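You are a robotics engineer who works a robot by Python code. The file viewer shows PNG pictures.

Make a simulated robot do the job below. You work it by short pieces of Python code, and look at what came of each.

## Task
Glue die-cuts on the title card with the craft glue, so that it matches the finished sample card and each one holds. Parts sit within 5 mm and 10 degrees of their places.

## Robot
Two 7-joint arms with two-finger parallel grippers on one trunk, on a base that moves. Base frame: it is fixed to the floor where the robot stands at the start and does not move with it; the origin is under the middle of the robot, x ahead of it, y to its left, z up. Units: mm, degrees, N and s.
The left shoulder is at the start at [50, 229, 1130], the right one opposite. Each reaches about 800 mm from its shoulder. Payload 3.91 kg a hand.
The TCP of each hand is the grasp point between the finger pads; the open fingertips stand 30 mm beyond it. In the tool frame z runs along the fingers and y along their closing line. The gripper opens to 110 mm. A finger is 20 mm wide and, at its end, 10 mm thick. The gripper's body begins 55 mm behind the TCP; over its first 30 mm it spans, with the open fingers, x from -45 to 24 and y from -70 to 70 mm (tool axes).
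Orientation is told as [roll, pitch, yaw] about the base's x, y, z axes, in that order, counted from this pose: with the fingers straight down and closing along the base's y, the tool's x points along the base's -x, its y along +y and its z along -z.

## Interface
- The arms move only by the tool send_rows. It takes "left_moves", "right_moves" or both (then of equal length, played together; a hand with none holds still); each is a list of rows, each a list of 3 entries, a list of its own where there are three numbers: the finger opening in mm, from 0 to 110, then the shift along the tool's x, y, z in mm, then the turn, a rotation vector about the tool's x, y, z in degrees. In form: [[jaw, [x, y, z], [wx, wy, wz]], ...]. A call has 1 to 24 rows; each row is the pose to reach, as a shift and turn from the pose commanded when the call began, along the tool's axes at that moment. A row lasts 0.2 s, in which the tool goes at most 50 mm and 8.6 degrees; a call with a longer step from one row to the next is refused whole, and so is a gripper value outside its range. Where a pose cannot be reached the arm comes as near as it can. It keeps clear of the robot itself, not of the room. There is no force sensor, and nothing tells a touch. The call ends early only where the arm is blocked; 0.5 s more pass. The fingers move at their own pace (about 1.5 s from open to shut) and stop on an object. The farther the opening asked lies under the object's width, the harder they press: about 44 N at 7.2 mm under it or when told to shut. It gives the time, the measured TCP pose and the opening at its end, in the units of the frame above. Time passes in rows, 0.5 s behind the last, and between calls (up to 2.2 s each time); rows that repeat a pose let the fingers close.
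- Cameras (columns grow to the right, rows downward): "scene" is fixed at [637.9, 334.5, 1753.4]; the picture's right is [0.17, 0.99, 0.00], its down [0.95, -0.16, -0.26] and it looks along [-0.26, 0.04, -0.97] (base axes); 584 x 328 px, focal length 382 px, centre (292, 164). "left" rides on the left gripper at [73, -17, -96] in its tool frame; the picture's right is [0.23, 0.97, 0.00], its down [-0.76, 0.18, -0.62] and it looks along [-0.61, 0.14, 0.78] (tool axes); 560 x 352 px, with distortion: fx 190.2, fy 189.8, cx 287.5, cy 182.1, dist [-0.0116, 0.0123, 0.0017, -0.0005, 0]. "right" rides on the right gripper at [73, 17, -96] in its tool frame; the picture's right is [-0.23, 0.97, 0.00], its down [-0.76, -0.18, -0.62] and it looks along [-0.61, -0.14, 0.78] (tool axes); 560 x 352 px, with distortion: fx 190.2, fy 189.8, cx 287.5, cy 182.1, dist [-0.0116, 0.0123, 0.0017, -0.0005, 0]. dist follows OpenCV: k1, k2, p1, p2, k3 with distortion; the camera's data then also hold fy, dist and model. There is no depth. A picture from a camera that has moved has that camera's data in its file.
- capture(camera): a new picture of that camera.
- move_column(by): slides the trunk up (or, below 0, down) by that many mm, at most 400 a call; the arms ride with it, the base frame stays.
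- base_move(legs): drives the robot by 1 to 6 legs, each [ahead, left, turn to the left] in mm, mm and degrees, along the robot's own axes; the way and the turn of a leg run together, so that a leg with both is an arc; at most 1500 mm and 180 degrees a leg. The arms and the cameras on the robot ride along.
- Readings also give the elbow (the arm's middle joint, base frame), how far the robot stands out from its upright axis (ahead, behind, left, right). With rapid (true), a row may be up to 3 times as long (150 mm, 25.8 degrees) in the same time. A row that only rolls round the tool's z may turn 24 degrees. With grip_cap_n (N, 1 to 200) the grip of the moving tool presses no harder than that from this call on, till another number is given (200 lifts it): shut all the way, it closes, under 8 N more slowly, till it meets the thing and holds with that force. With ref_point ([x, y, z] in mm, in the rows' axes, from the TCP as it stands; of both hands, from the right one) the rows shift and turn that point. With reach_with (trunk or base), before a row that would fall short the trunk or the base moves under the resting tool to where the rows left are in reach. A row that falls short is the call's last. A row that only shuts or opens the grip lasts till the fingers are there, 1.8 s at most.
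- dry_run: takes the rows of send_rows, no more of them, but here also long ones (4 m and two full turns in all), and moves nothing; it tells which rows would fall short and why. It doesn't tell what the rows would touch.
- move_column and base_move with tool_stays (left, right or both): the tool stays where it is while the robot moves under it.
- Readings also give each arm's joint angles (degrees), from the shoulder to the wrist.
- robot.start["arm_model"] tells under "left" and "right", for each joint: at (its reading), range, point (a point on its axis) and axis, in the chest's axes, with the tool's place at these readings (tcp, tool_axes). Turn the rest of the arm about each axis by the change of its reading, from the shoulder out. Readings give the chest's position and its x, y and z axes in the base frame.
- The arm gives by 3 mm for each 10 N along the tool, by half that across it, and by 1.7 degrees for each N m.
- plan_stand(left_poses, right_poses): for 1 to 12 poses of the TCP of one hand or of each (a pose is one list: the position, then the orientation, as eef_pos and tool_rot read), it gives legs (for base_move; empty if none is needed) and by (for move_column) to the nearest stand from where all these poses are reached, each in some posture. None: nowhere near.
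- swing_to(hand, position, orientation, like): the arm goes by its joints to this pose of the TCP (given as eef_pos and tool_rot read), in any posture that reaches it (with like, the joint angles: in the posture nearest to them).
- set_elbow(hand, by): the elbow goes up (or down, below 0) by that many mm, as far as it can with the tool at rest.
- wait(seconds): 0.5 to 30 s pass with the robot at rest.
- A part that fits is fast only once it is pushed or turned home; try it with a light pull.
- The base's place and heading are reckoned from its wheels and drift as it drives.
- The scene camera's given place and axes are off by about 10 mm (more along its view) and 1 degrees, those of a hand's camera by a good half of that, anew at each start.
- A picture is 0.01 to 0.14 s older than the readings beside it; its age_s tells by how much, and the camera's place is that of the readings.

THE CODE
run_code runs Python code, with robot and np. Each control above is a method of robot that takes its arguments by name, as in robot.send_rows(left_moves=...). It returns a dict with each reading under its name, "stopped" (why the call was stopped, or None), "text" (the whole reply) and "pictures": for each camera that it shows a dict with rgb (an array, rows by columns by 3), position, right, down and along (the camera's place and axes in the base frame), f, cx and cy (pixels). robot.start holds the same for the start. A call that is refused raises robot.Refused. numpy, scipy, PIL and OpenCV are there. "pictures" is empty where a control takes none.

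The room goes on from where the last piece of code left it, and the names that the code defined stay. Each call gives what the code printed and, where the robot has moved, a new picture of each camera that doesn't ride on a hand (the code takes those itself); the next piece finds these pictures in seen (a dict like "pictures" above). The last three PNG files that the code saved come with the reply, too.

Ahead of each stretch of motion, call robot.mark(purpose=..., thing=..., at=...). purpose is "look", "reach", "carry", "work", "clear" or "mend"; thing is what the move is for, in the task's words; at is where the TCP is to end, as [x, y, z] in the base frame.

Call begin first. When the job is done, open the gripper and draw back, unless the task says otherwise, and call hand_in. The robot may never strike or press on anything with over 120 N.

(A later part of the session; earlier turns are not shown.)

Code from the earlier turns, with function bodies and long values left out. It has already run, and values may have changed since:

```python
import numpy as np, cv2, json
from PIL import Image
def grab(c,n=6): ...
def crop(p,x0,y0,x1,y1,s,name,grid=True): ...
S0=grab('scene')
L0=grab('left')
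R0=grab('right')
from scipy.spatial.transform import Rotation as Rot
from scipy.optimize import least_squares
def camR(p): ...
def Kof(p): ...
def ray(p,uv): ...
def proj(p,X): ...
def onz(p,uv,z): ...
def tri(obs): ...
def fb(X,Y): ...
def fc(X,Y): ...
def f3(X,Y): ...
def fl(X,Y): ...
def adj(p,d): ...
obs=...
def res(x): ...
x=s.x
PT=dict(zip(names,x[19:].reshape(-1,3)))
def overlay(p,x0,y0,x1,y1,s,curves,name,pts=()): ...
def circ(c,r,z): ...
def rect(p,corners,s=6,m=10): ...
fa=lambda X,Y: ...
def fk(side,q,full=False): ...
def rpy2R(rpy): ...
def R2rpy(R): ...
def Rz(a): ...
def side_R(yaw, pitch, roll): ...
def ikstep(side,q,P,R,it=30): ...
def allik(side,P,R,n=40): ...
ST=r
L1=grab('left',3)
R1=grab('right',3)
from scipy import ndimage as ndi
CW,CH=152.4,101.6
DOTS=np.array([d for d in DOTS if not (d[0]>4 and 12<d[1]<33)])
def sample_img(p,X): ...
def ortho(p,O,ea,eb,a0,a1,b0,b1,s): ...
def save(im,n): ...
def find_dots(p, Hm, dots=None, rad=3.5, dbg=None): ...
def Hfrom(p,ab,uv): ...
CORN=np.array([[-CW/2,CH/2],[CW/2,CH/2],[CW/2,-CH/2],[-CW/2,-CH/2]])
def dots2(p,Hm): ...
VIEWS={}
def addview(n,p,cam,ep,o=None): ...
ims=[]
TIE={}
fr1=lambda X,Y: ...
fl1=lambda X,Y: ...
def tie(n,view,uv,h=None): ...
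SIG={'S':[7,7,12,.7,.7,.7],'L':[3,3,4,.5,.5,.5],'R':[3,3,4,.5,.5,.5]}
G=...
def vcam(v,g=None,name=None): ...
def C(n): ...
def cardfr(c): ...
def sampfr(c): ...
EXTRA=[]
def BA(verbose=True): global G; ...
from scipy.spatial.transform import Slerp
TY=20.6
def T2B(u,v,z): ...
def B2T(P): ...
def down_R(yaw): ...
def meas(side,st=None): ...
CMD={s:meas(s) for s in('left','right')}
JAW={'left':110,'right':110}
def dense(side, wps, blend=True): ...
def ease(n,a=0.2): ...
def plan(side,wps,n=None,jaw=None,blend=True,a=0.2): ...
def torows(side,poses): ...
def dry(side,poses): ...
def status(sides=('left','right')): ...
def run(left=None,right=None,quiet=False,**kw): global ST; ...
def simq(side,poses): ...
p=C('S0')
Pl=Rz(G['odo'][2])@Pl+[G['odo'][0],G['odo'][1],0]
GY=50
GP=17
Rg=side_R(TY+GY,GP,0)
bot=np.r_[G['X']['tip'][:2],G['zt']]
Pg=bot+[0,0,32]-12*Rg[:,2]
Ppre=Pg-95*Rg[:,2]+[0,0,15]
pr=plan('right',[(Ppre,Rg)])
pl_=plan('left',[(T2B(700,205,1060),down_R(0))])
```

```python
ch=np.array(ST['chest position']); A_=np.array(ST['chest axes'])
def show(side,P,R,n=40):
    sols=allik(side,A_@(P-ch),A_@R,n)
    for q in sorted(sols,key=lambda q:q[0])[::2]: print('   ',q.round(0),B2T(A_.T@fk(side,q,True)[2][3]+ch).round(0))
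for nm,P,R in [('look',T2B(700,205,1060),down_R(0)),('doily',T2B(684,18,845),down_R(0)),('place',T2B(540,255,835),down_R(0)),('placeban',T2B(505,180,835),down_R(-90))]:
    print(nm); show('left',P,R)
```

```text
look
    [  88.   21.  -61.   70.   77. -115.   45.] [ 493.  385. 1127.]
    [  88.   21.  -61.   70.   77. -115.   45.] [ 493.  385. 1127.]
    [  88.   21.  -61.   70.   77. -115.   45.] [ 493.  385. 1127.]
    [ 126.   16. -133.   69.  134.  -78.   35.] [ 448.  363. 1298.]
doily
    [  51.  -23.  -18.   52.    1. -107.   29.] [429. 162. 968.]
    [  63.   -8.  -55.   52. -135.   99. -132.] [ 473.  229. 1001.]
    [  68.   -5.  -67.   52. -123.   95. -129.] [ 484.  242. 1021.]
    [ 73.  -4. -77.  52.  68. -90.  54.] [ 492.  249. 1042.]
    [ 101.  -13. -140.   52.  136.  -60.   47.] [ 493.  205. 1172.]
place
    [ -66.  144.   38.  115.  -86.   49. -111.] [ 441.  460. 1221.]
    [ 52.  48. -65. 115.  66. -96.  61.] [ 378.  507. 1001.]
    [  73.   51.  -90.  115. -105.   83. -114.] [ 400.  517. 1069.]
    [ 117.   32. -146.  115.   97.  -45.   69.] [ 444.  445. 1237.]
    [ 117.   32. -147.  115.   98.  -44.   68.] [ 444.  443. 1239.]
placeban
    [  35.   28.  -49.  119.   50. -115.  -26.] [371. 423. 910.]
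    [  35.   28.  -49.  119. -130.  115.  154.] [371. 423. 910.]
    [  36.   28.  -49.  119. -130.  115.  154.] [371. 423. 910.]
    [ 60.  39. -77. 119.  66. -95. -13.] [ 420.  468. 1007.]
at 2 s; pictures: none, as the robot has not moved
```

```python
def boxpts(x0,x1,y0,y1,z0,z1,d=8):
    g=[np.linspace(a,b,max(2,int(abs(b-a)/d)+1)) for a,b in((x0,x1),(y0,y1),(z0,z1))]
    return np.array(np.meshgrid(*g)).reshape(3,-1).T
def handpts(side,jaw):
    s=1 if side=='right' else -1; h=jaw/2
    camR_=np.array([[-.23*s,.97,0],[-.76,-.18*s,-.62],[-.61,-.14*s,.78]])
    return dict(fing=np.vstack([boxpts(-10,10,h,h+10,-55,30,5),boxpts(-10,10,-h-10,-h,-55,30,5),boxpts(-12,12,h,h+16,-55,0,5),boxpts(-12,12,-h-16,-h,-55,0,5)]),
      body=np.vstack([boxpts(-26,26,-70,70,-110,-55),boxpts(-45,-24,-18,18,-110,-55),boxpts(-42,42,-42,42,-235,-110,14)]),
      cam=np.array([73,17*s,-96])+boxpts(-14,14,-14,14,-26,2)@camR_)
def clear(side,poses,obst):
    out={}
    for i,(j,P,R) in enumerate(poses):
        for k,pts in handpts(side,j).items():
            W=P+pts@R.T
            for n,f in obst.items():
                d=f(W).min()
                if d<out.get((k,n),(1e9,0))[0]: out[(k,n)]=(round(float(d),1),i)
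    print(out)
def d_bottle(W):
    r=np.linalg.norm(W[:,:2]-bot[:2],axis=1); z=W[:,2]-bot[2]
    return np.minimum(np.hypot(np.maximum(r-16.5,0),np.maximum(z-78,0)),np.hypot(np.maximum(r-4,0),np.maximum(z-107,0)))
d_table=lambda W:W[:,2]-G['zt']
GP=16; Rg=side_R(TY+GY,GP,0); Pg=bot+[0,0,32]-12*Rg[:,2]; Ppre=Pg-90*Rg[:,2]+[0,0,15]
pr=plan('right',[(Ppre,Rg)],jaw=80); clear('right',pr,dict(b=d_bottle,t=d_table))
Pl=T2B(705,205,1040)
q1,e1,e2=ikstep('left',[105,18,-95,70,100,-95,40],A_@(Pl-ch),A_@down_R(0)); print(q1,e1,e2)
q0=np.array(ST['left_joint angles'])
for s in np.linspace(0,1,9):
    P,R,pts,_=fk('left',q0+(q1-q0)*s,True); print(B2T(A_.T@P+ch).round(0),R2rpy(R).round(0),B2T(A_.T@pts[3]+ch).round(0))
```

```text
{('fing', 'b'): (21.4, 12), ('fing', 't'): (57.2, 18), ('body', 'b'): (97.0, 10), ('body', 't'): (47.0, 18), ('cam', 'b'): (153.1, 13), ('cam', 't'): (159.2, 18)}
[104.   24.8 -95.2  69.3 101.7 -95.2  44.7] 1.3704451988861815e-13 1.3068297309456442e-14
[ 465.  461. 1127.] [-0. -0.  0.] [ 188.  568. 1268.]
[ 480.  488. 1097.] [-12.  -1.   9.] [ 187.  591. 1206.]
[ 507.  489. 1058.] [-22.   1.  13.] [ 209.  600. 1149.]
[ 544.  463. 1022.] [-29.   5.  13.] [ 251.  595. 1105.]
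[586. 415. 998.] [-32.   8.  11.] [ 306.  576. 1080.]
[625. 354. 989.] [-30.  10.   6.] [ 366.  546. 1080.]
[656. 293. 994.] [-24.   9.   3.] [ 420.  505. 1103.]
[ 681.  241. 1010.] [-13.   7.   1.] [ 459.  456. 1145.]
[ 705.  205. 1040.] [-0.  0.  0.] [ 479.  401. 1199.]
at 2 s; pictures: none, as the robot has not moved
```

```python
robot.mark(purpose='reach',thing='craft glue',at=Pg.round(0).tolist())
run(right=pr)
robot.mark(purpose='reach',thing='doily die-cut',at=Pl.round(0).tolist())
ST=robot.swing_to(hand='left',position=Pl.tolist(),orientation=[0,0,TY],like=q1.round(1).tolist())
CMD['left']=(Pl,down_R(0)); status()
L2=grab('left',4); R2=grab('right',4)
def big(p,n,s=3): Image.fromarray(cv2.resize(p['rgb'],None,fx=s,fy=s,interpolation=cv2.INTER_CUBIC)).save(n)
big(L2,'a.png'); big(R2,'b.png')
```

```text
right T [471.1 -53.  869.4] err(T) [ 0.8 -0.6 -1.1] rot err [ 0.1 -0.  -0.2] jaw 79.9 q [67.7, 68.2, -123.6, 136.4, -62.6, -32.8, -64.6] elbow [ 310. -450. 1073.]
t 6.2 chest z 1130.8 stopped None
left T [ 706.4  204.2 1039.9] err(T) [ 1.4 -0.8 -0.1] rot err [0.3 0.2 0.2] jaw 109.9 q [102.0, 24.7, -91.7, 69.2, 98.8, -97.1, 45.2] elbow [ 485.  402. 1190.]
right T [470.7 -51.  870.5] err(T) [0.4 1.5 0. ] rot err [-0.   0.   0.1] jaw 79.9 q [66.8, 68.4, -122.3, 136.5, -62.0, -32.2, -65.3] elbow [ 310. -446. 1071.]
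t 9.7 chest z 1130.6 stopped None
at 10 s; pictures: scene, a.png, b.png
```

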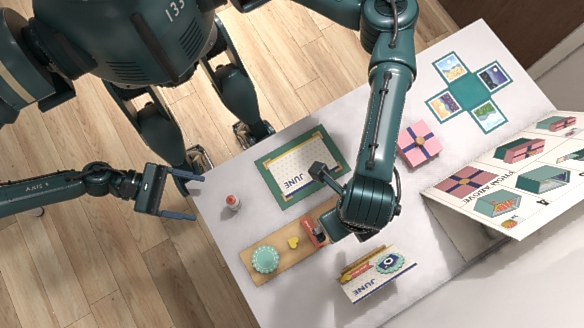

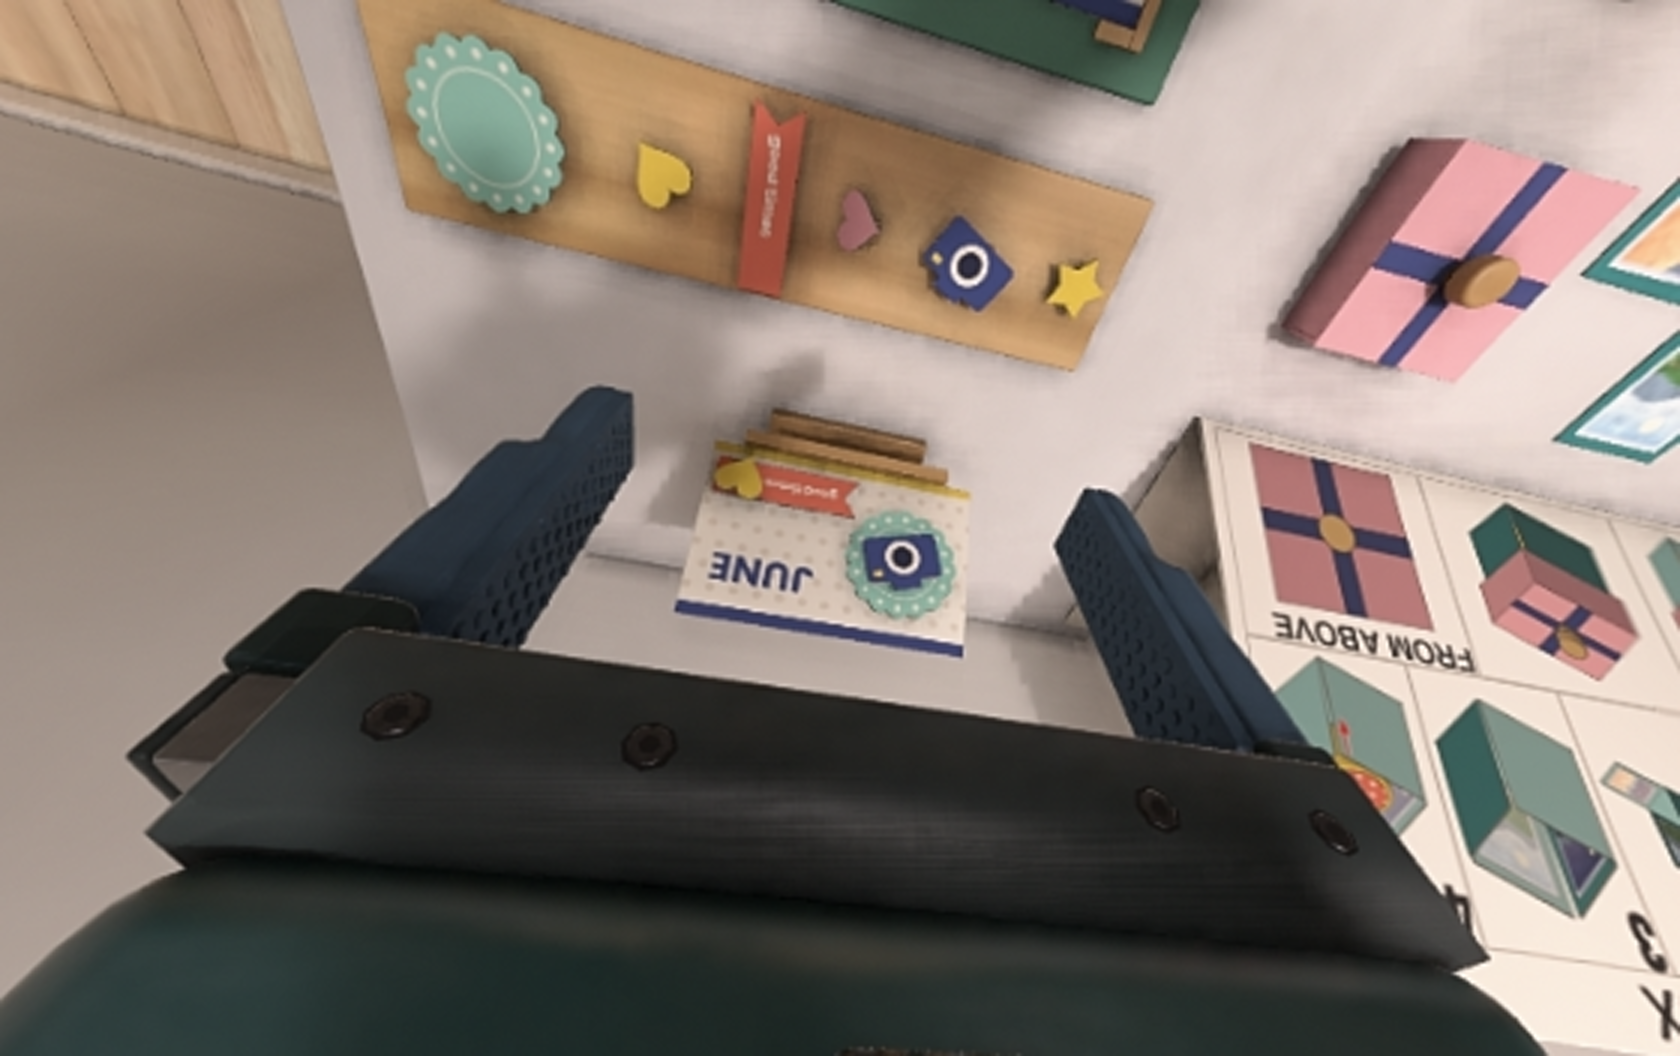

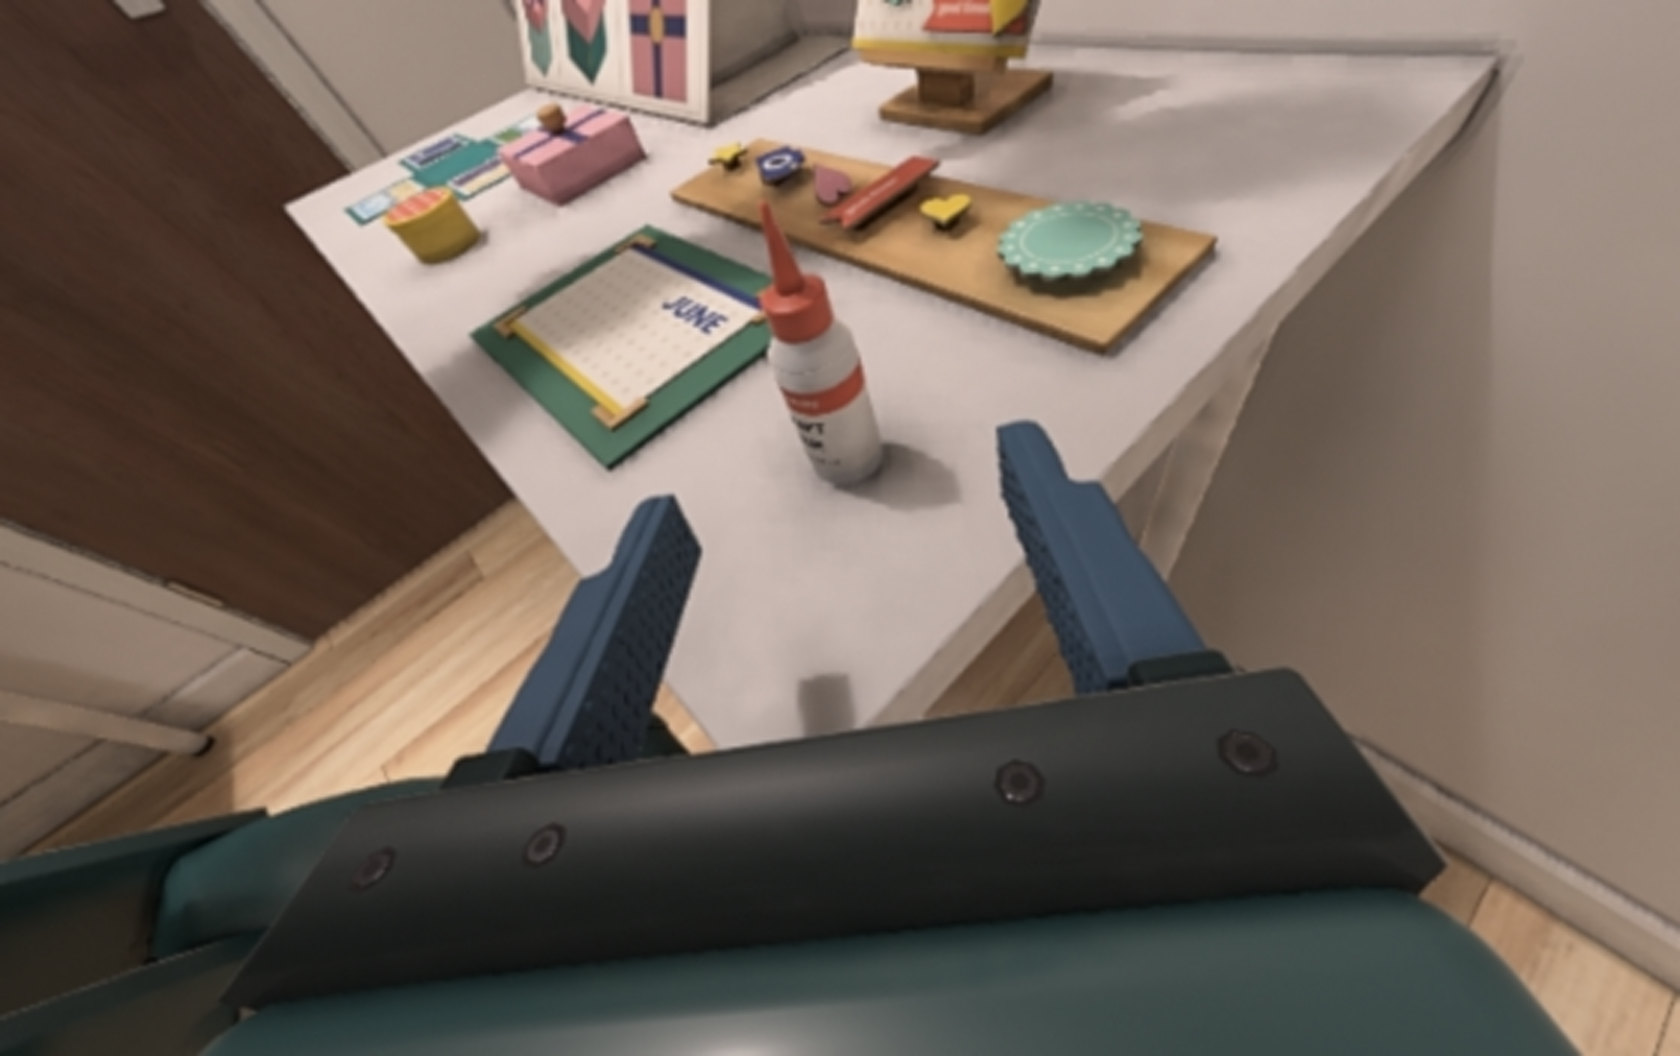

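```python
addview('L2',L2,'L',1); addview('R2',R2,'R',1)
crop(L2,125,0,395,130,6,'a.png'); crop(L2,215,125,335,225,12,'b.png'); crop(R2,150,30,415,170,6,'c.png')
```

```text
at 10 s; pictures: a.png, b.png, c.png
```

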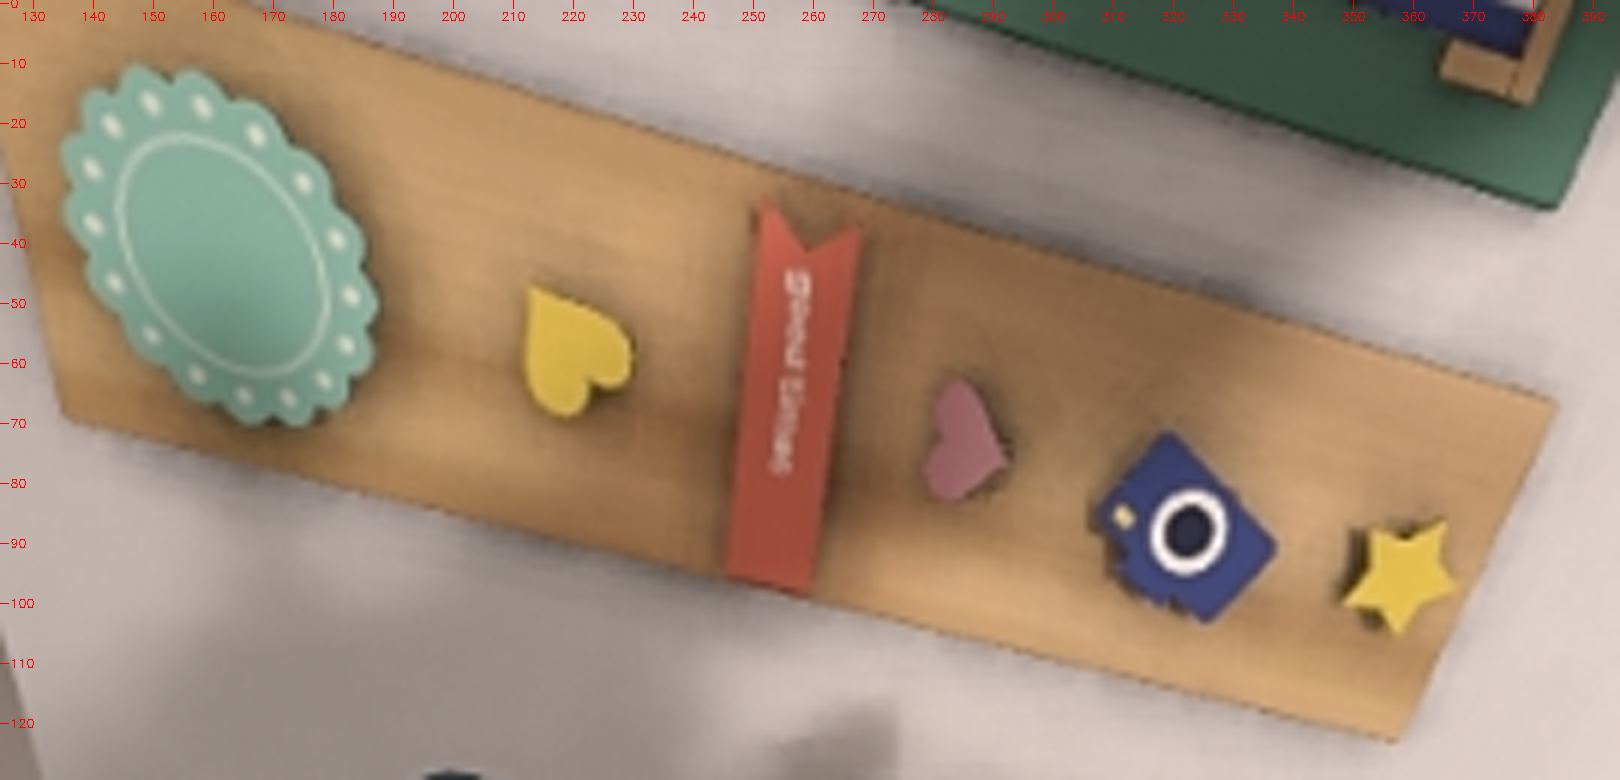

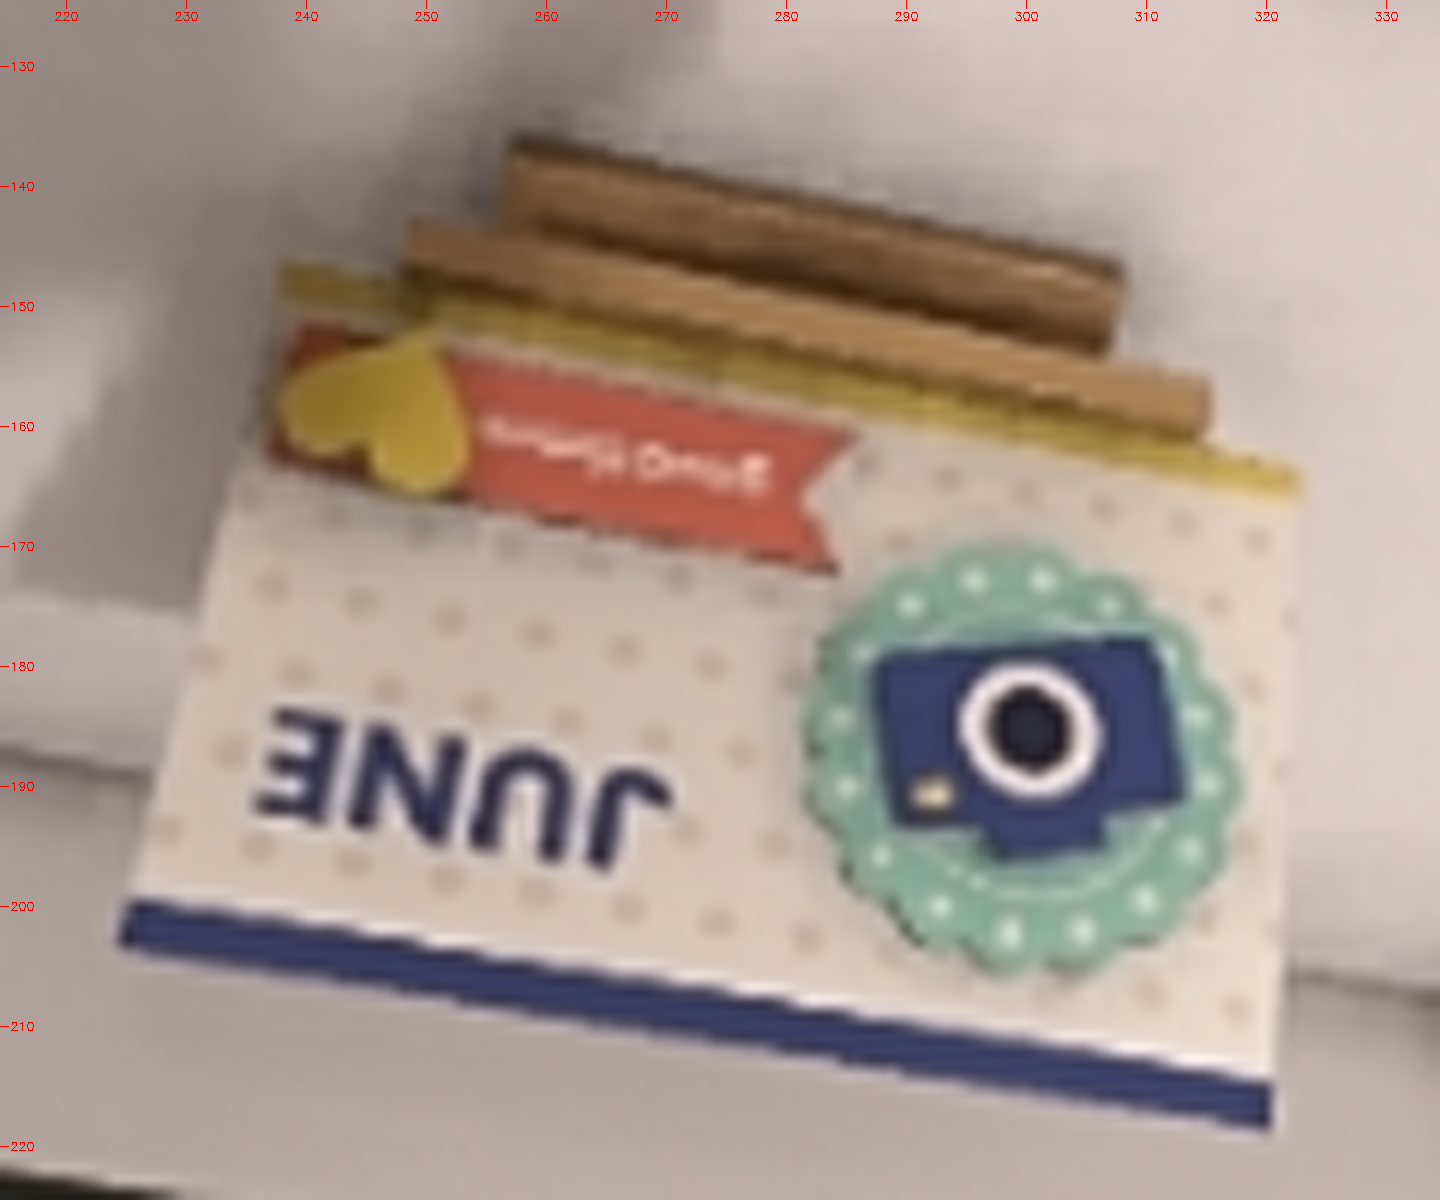

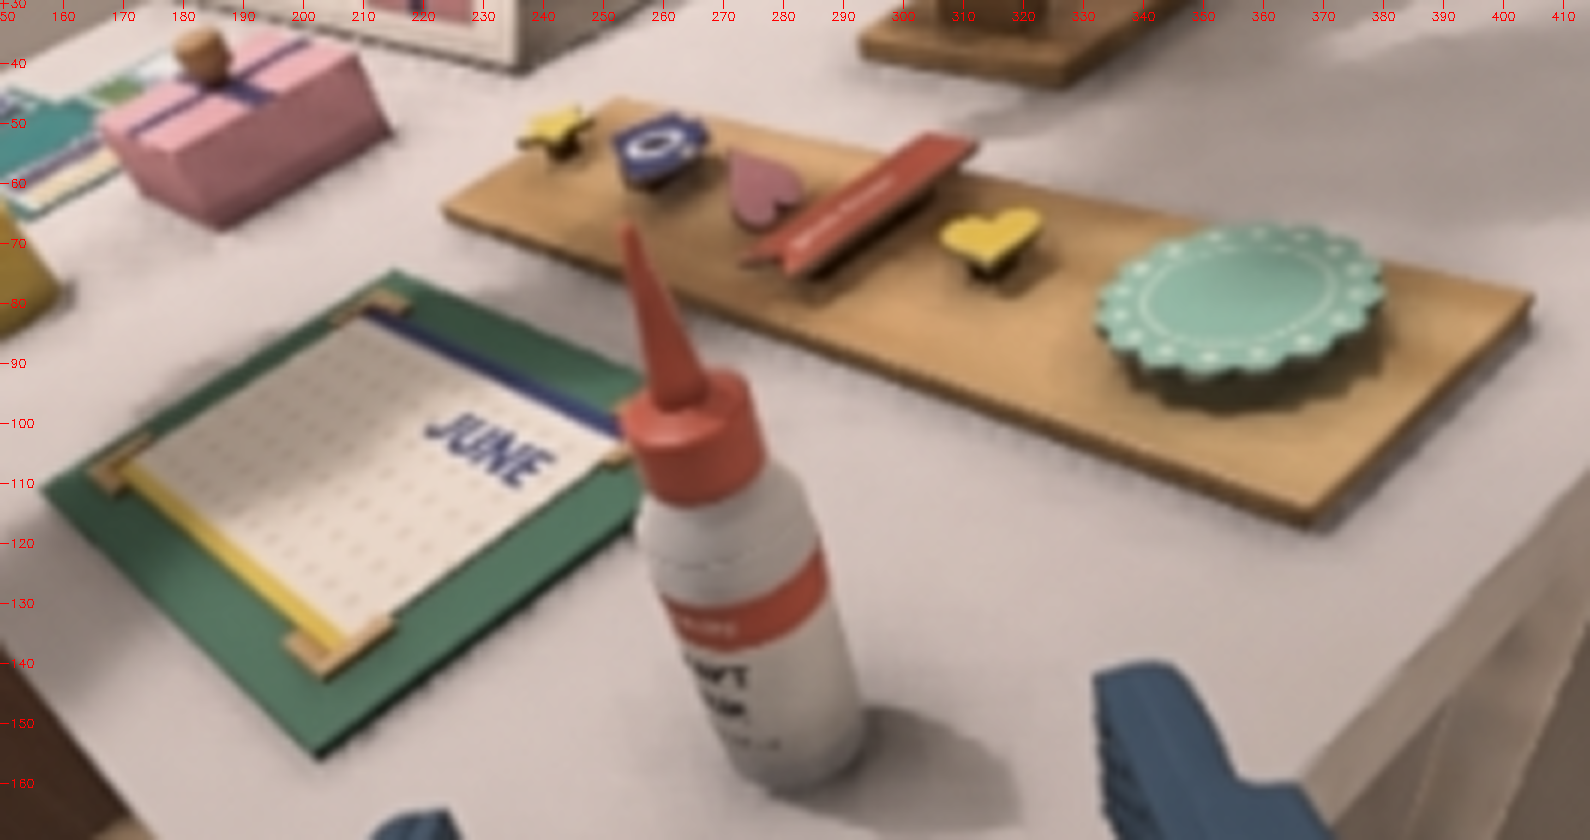

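```python
fl2=lambda X,Y:(125+X/6-.5,Y/6-.5); fs2=lambda X,Y:(215+X/12-.5,125+Y/12-.5); fr2=lambda X,Y:(150+X/6-.5,30+Y/6-.5)
for n,uv in dict(matFL=(1556,211),trayNL=(1559,404),trayFL=(1397,742),trayFR=(63,414),cam=(1188,531),star=(1402,574),ban1=(762,196),ban2=(864,229),ban3=(725,577),ban4=(811,598)).items(): tie(n,'L2',fl2(*uv))
for n,uv in dict(sBR=(283,258),sBL=(1305,472),sTR=(115,948)).items(): tie(n,'L2',fs2(*uv))
for n,uv in dict(matNR=(320,750),matNL=(39,489),matFL=(394,268),trayNL=(441,207),trayFL=(615,96),trayFR=(1535,294),cam=(657,146),star=(555,127),ban1=(792,276),ban3=(979,139),ban4=(928,131),tip=(626,222)).items(): tie(n,'R2',fr2(*uv))
tie('tabNL','R2',f3(285,208))
tie('trayNR','R2',fr2(1309,513)); tie('trayNR','R1',fr1(173,551)); tie('trayNR','S0',fb(161,971)); tie('trayNR','L1',fl1(286,589))
tie('hpt','L2',fl2(530,284)); tie('hpt','R2',fr2(990,268)); tie('hpt','R1',fr1(548,582)); tie('hpt','L1',fl1(666,754))
del TIE['doily']
o,Hm=dots2(R2,Hfrom(R2,CORN,[fr2(372,305),fr2(648,428),fr2(328,652),fr2(112,470)])); VIEWS['R2']['dots']=o
o,HS2=dots2(L2,Hfrom(L2,CORN,[fs2(1271,1133),fs2(115,948),fs2(283,258),fs2(1305,472)])); VIEWS['L2']['sd']=o
G['samp']=np.array([*T2B(833,210,880),20.6,60])
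sd=BA()
for n in TIE: print(n,B2T(G['X'][n]),sd['X'][n])
```

```text
63 rms 0.083
18 rms 0.053
cost 137.5 {'S0': 0.07, 'S0t': 0.37, 'L0': 0.07, 'L0t': 0.49, 'L1': 0.05, 'L1t': 0.31, 'R1': 0.05, 'R1t': 0.48, 'R0t': 0.3, 'L2s': 0.06, 'L2t': 0.26, 'R2': 0.09, 'R2t': 0.35}
S [-4.44, 9.26, 27.71, 1.11, 0.04, -0.46] +- [3.63, 4.54, 3.73, 0.26, 0.2, 0.1]
L [-3.1, 0.14, 2.5, -0.71, -0.0, -0.15] +- [1.96, 1.28, 3.19, 0.11, 0.09, 0.1]
R [4.42, -6.28, 0.49, 0.18, -1.11, -0.24] +- [1.38, 0.65, 2.93, 0.08, 0.06, 0.11]
odo [ 1.   1.9 -0.5] zt 800.9 card [419.99, 391.779, 806.895, 20.376, 0.995] +- [1.495, 1.765, 2.612, 0.096, 0.004] samp [694.7 493.7 883.8  20.4  59.8]
matNR [460.4 119.8 803.2] [1.5 1.6 2.7]
matFR [602.4 119.5 803.4] [1.6 1.7 2.7]
matNL [460.4 318.4 803.5] [1.6 2.  2.7]
matFL [602.9 318.  803.7] [1.6 2.1 2.7]
tabNR [422.2 -52.8 799.6] [1.6 1.7 3. ]
trayNL [636.9 337.7 805.5] [1.6 2.2 2.7]
trayFL [724.9 336.8 807.6] [1.8 2.3 2.8]
trayFR [723.2 -19.9 807.3] [1.9 1.6 2.7]
cam [683.5 255.5 818.5] [1.7 2.  2.7]
star [680.7 312.9 818.1] [1.7 2.2 2.7]
ban1 [641.7 143.  818.5] [1.6 1.7 2.6]
ban2 [642.  164.9 819. ] [1.6 1.7 2.7]
ban3 [720.5 143.1 818.6] [1.8 1.8 2.7]
ban4 [720.5 164.4 818.9] [1.8 1.8 2.7]
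tip [531.1  30.1 903.7] [1.6 1.8 2.6]
x1 [465.9 733.2 801.8] [1.9 3.5 2.8]
x2 [466.4 660.1 801.3] [1.8 3.2 2.9]
x3 [546.4 578.6 801.5] [1.8 3.  2.9]
x4 [618.6 578.4 801.9] [1.8 3.  2.8]
x5 [700.  660.6 802. ] [2.  3.4 2.8]
x6 [699.6 732.6 802.4] [2.  3.7 2.9]
sBR [798.3 141.7 841. ] [2.1 1.8 2.7]
sBL [799.2 294.1 840.6] [2.1 2.3 2.9]
sTR [848.4 141.4 928.6] [2.2 2.  2.6]
tabNL [425.1 860.1 799.9] [2.1 3.9 2.8]
trayNR [636.  -19.5 806. ] [1.7 1.6 2.7]
hpt [668.5  94.1 817.5] [1.7 1.6 2.7]
at 10 s; pictures: none, as the robot has not moved
```

```python
def toolcam(side,p,st,d=None):
    # camera in the tool frame
    P,R=meas(side,st); q=adj(p,G['he'][side[0].upper()] if d is None else d); q=dict(q)
    q['position']=R.T@(q['position']-P)
    for k in('right','down','along'): q[k]=R.T@q[k]
    return q
TCn={'left':toolcam('left',L2,ST,np.zeros(6)),'right':toolcam('right',R2,ST,np.zeros(6))}
print(TCn['left']['position'],TCn['right']['position'])
def tcam(side,p,g=None):
    q=adj(TCn[side],(g or G)['he'][side[0].upper()]); q['rgb']=p['rgb']; q['rgbf']=p['rgbf']; return q
def fcurves(jaw):
    c=[]
    for s in(1,-1):
        h=s*jaw/2
        c.append(np.array([[10,h,-10],[10,h,30],[-10,h,30],[-10,h,-10]])); c.append(np.array([[10,h,30],[10,h+s*10,30],[10,h+s*10,0]]))
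    return c
def gam(p,g=0.55):
    q=dict(p); q['rgb']=(255*(p['rgbf']/255)**g).astype(np.uint8); return q
a=overlay(gam(tcam('right',R2)),190,130,380,220,8,fcurves(79.9),'a.png')
b=overlay(gam(tcam('right',R1)),190,130,380,220,8,fcurves(110),'a.png')
save(np.vstack([a,b]),'a.png')
overlay(gam(tcam('left',L2)),185,120,385,210,8,fcurves(110),'b.png');
```

```text
[ 73.6 -14.3 -94.8] [ 72.8  17.8 -96. ]
at 10 s; pictures: a.png, b.png
```

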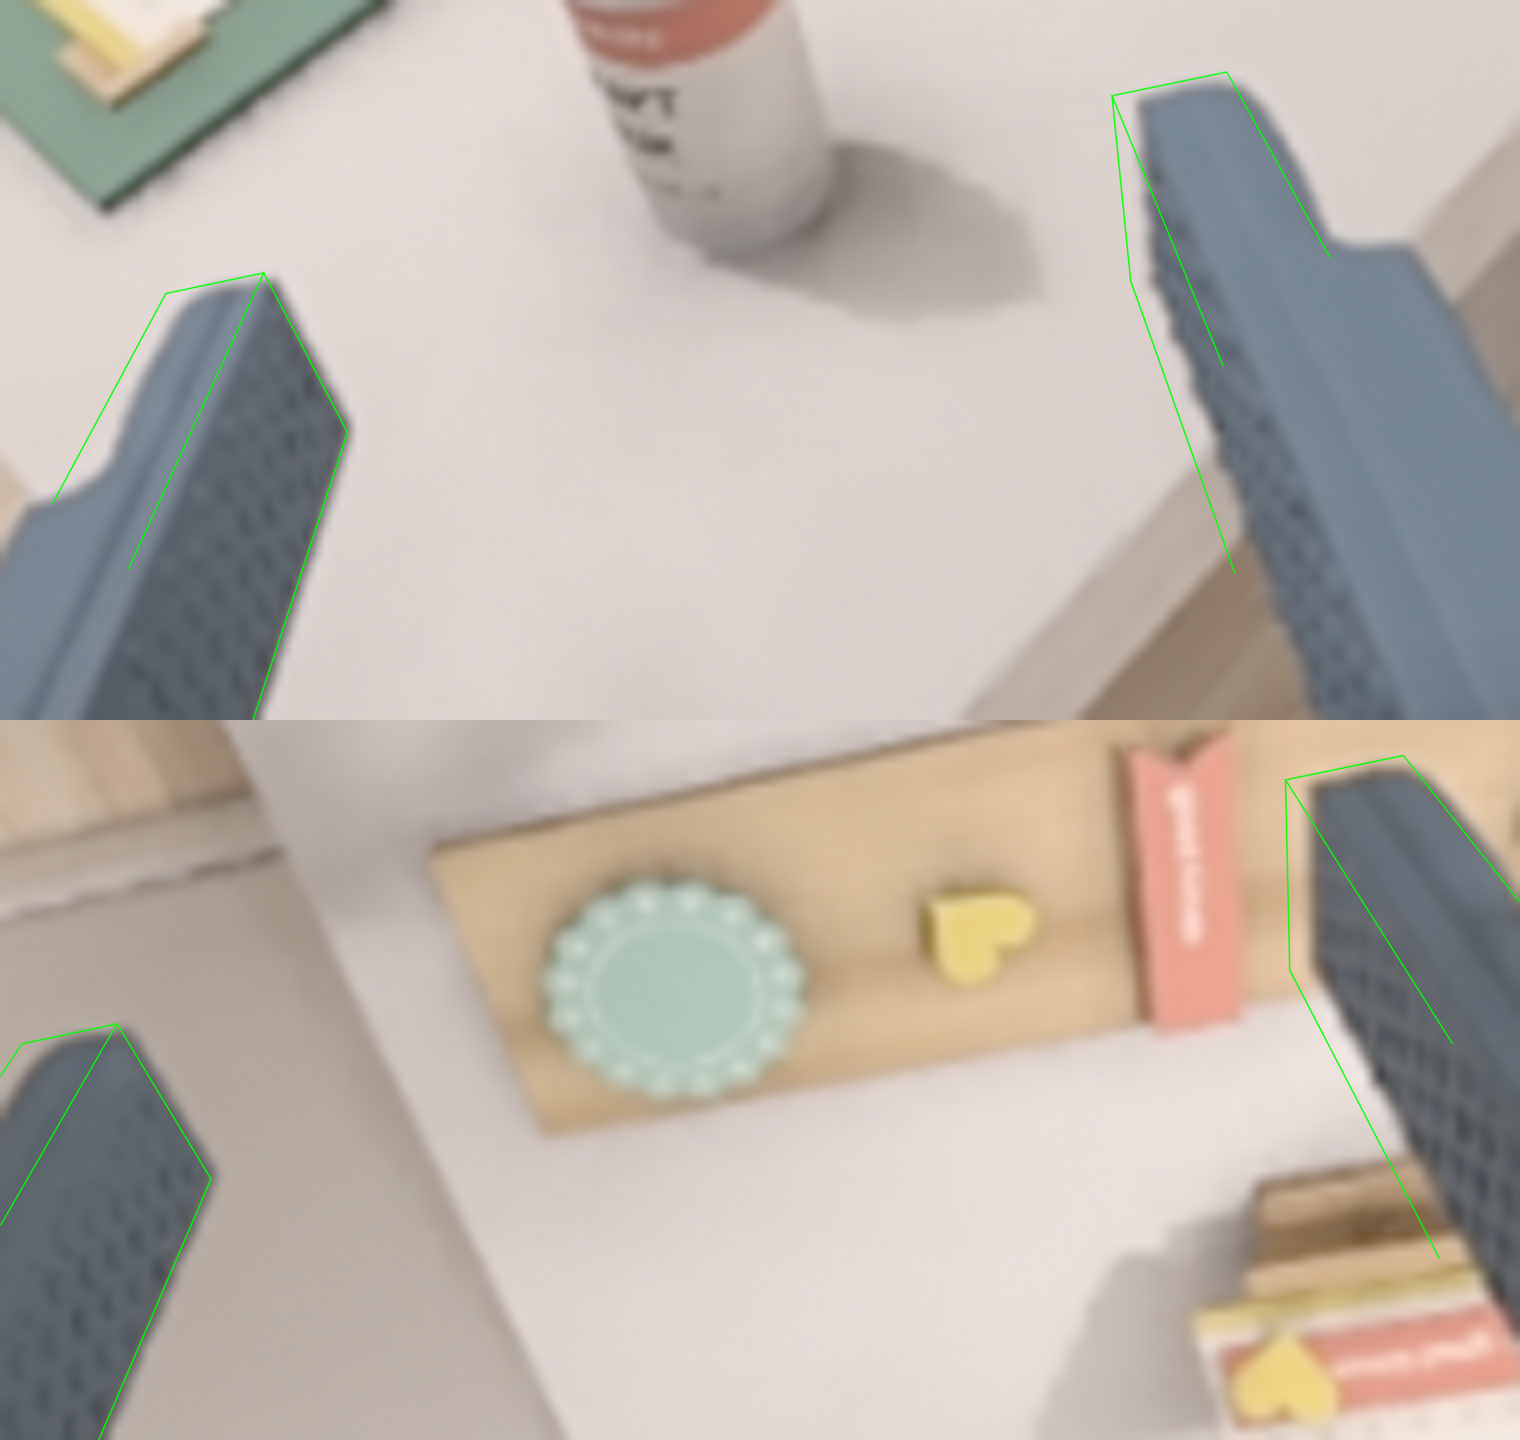

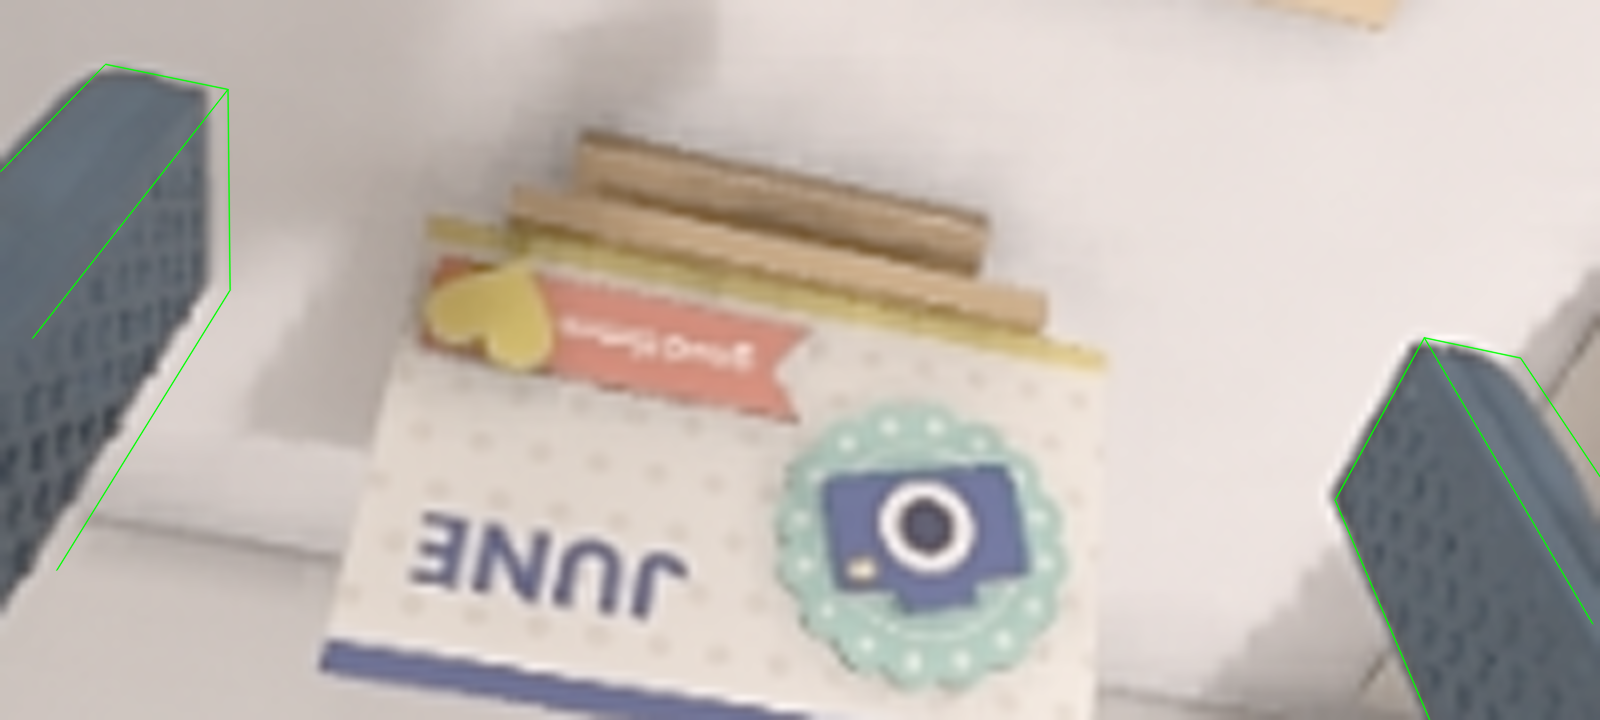

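```python
print(robot.capture(camera='left').keys())
TCn={'left':toolcam('left',L0,robot.start,np.zeros(6)),'right':toolcam('right',R0,robot.start,np.zeros(6))}
for s in TCn: print(TCn[s]['position'],np.round(camR(TCn[s]),3).tolist())
def tcp_of(side,p):
    R=camR(p).T@camR(TCn[side]); return p['position']-R@TCn[side]['position'],R
print(B2T(tcp_of('left',L2)[0]),B2T(tcp_of('right',R2)[0]))
ff=lambda X,Y:(190+X/8-.5,130+Y/8-.5); fg=lambda X,Y:(185+X/8-.5,120+Y/8-.5)
FO=[('right',79.9,1,-1,ff(274,279)),('right',79.9,-1,-1,ff(351,428)),('right',79.9,1,1,ff(1136,101)),('right',79.9,-1,1,ff(1151,277)),
    ('right',110,1,-1,ff(128,1030-720)),('right',110,-1,-1,ff(216,1174-720)),('right',110,1,1,ff(1310,787-720)),('right',110,-1,1,ff(1314,968-720)),
    ('left',109.9,1,-1,fg(208,91)),('left',109.9,-1,-1,fg(210,284)),('left',109.9,1,1,fg(1418,341)),('left',109.9,-1,1,fg(1332,495))]
G['X']['pad']=np.array([9.7,0.5,30.]); TIE['pad']=[None,{}]
def fres(g):
    w,d,z=g['X']['pad']; r=[(w-10)/0.5,d/0.7,(z-30)/0.3]
    for s,j,sx,sy,uv in FO:
        r+=list((proj(adj(TCn[s],g['he'][s[0].upper()]),[sx*w,sy*(j/2+d),z])[0]-uv)/0.35)
    return r
EXTRA[:]=[fres]
sd=BA(); print(np.round(fres(G),1),G['X']['pad'])
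for n in ['tip','cam','ban1','ban2','ban3','ban4','hpt','trayNR','matNR']: print(n,B2T(G['X'][n]),sd['X'][n])
```

```text
dict_keys(['stopped', 'text', 'taken', 'pictures'])
[ 73.  -14.2 -95.5] [[0.228, 0.974, 0.001], [-0.761, 0.179, -0.624], [-0.608, 0.142, 0.781]]
[ 72.4  17.6 -96.7] [[-0.228, 0.974, 0.001], [-0.762, -0.178, -0.623], [-0.606, -0.143, 0.782]]
[ 705.8  203.6 1039.1] [471.5 -50.4 870.7]
cost 136.8 {'S0': 0.07, 'S0t': 0.38, 'L0': 0.07, 'L0t': 0.49, 'L1': 0.05, 'L1t': 0.3, 'R1': 0.05, 'R1t': 0.53, 'R0t': 0.27, 'L2s': 0.06, 'L2t': 0.22, 'R2': 0.09, 'R2t': 0.36}
S [-3.74, 7.5, 25.89, 1.14, 0.15, -0.48] +- [3.06, 4.25, 1.53, 0.26, 0.19, 0.07]
L [-2.72, -0.14, 0.29, -0.71, -0.0, -0.17] +- [0.28, 0.5, 0.86, 0.09, 0.08, 0.06]
R [3.26, -6.89, -1.58, 0.25, -1.11, -0.24] +- [0.2, 0.43, 0.89, 0.07, 0.06, 0.07]
odo [ 1.7  1.2 -0.5] zt 802.5 card [418.903, 390.819, 808.535, 20.372, 0.995] +- [0.426, 0.387, 0.673, 0.062, 0.001] samp [693.9 492.6 885.1  20.4  59.5]
[-0.8  1.9 -2.4 -0.7  0.  -0.   0.7  0.5 -0.2  0.7 -0.4 -0.2 -0.3  0.   0.7 -0.3 -0.6 -1.1 -0.8  0.3  0.   0.7 -0.8 -0.8  0.4 -0.3  0.3] [ 9.6  1.3 29.3]
tip [529.8  29.2 905.7] [0.5 0.8 0.8]
cam [682.2 254.9 820. ] [0.6 0.6 1. ]
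ban1 [640.4 142.3 820.2] [0.5 0.5 0.8]
ban2 [640.7 164.3 820.6] [0.5 0.5 0.9]
ban3 [719.2 142.5 820.2] [0.6 0.6 1. ]
ban4 [719.2 163.8 820.5] [0.7 0.6 0.9]
hpt [667.3  93.4 819.1] [0.6 0.5 0.9]
trayNR [634.7 -20.1 807.8] [0.6 0.6 0.9]
matNR [459.1 119.1 804.7] [0.5 0.6 0.9]
at 10 s; pictures: none, as the robot has not moved
```

```python
Os,sa,sb=sampfr(G['samp']); sn=np.cross(sa,sb)
def insamp(X): return np.array([(X-Os)@sa,(X-Os)@sb,(X-Os)@sn])
X,e=tri([(C('L2'),np.array(fs2(1029,730))),(C('S0'),np.array(fa(822,372)))]); print('lens',insamp(X),e)
X,e=tri([(C('L2'),np.array(fs2(840,573))),(C('S0'),np.array(fa(645,432)))]); print('ban top tail',insamp(X),e)
X,e=tri([(C('L2'),np.array(fs2(425,332))),(C('S0'),np.array(fa(298,530))),(C('R1'),np.array(fr1(817,906))),(C('R0'),np.array(fc(712,951)))]); print('heart tip',insamp(X),e)
def gridim(im,a0,b1,s,step=10):
    im=np.ascontiguousarray(np.clip(im,0,255).astype(np.uint8)); h,w=im.shape[:2]
    for a in np.arange(np.ceil(a0/step)*step,a0+w/s,step):
        X=int((a-a0)*s); cv2.line(im,(X,0),(X,8),(255,0,0),1); cv2.putText(im,'%d'%a,(X-12,20),0,0.4,(255,0,0),1)
    for b in np.arange(np.floor(b1/step)*step,b1-h/s,-step):
        Y=int((b1-b)*s); cv2.line(im,(0,Y),(8,Y),(255,0,0),1); cv2.putText(im,'%d'%b,(10,Y+4),0,0.4,(255,0,0),1)
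    return im
save(np.vstack([gridim(ortho(C(v),Os+h*sn,sa,sb,-80,80,-55,55,6),-80,55,6) for v,h in(('L2',2.5),('S0',2.5))]),'a.png')
EU,EV=T2B(1,0,0),T2B(0,1,0)
save(np.vstack([gridim(ortho(C(v),np.array([0,0,820.]),-EV,EU,-340,20,630,730,4),-340,730,4) for v in('L2','R2','R1')]),'b.png')
crop(R2,275,0,365,50,14,'c.png')
```

```text
lens [-36.7   3.4   7.9] [array([0.6, 0.1]), array([-0.4,  0.3])]
ban top tail [ -8.4 -17.6   1.2] [array([0.2, 0.1]), array([-0.1,  0.1])]
heart tip [ 53.3 -39.9   6.4] [array([ 0.7, -0. ]), array([-0.3,  0.2]), array([-0.3,  0.2]), array([ 0.3, -0.1])]
at 10 s; pictures: a.png, b.png, c.png
```

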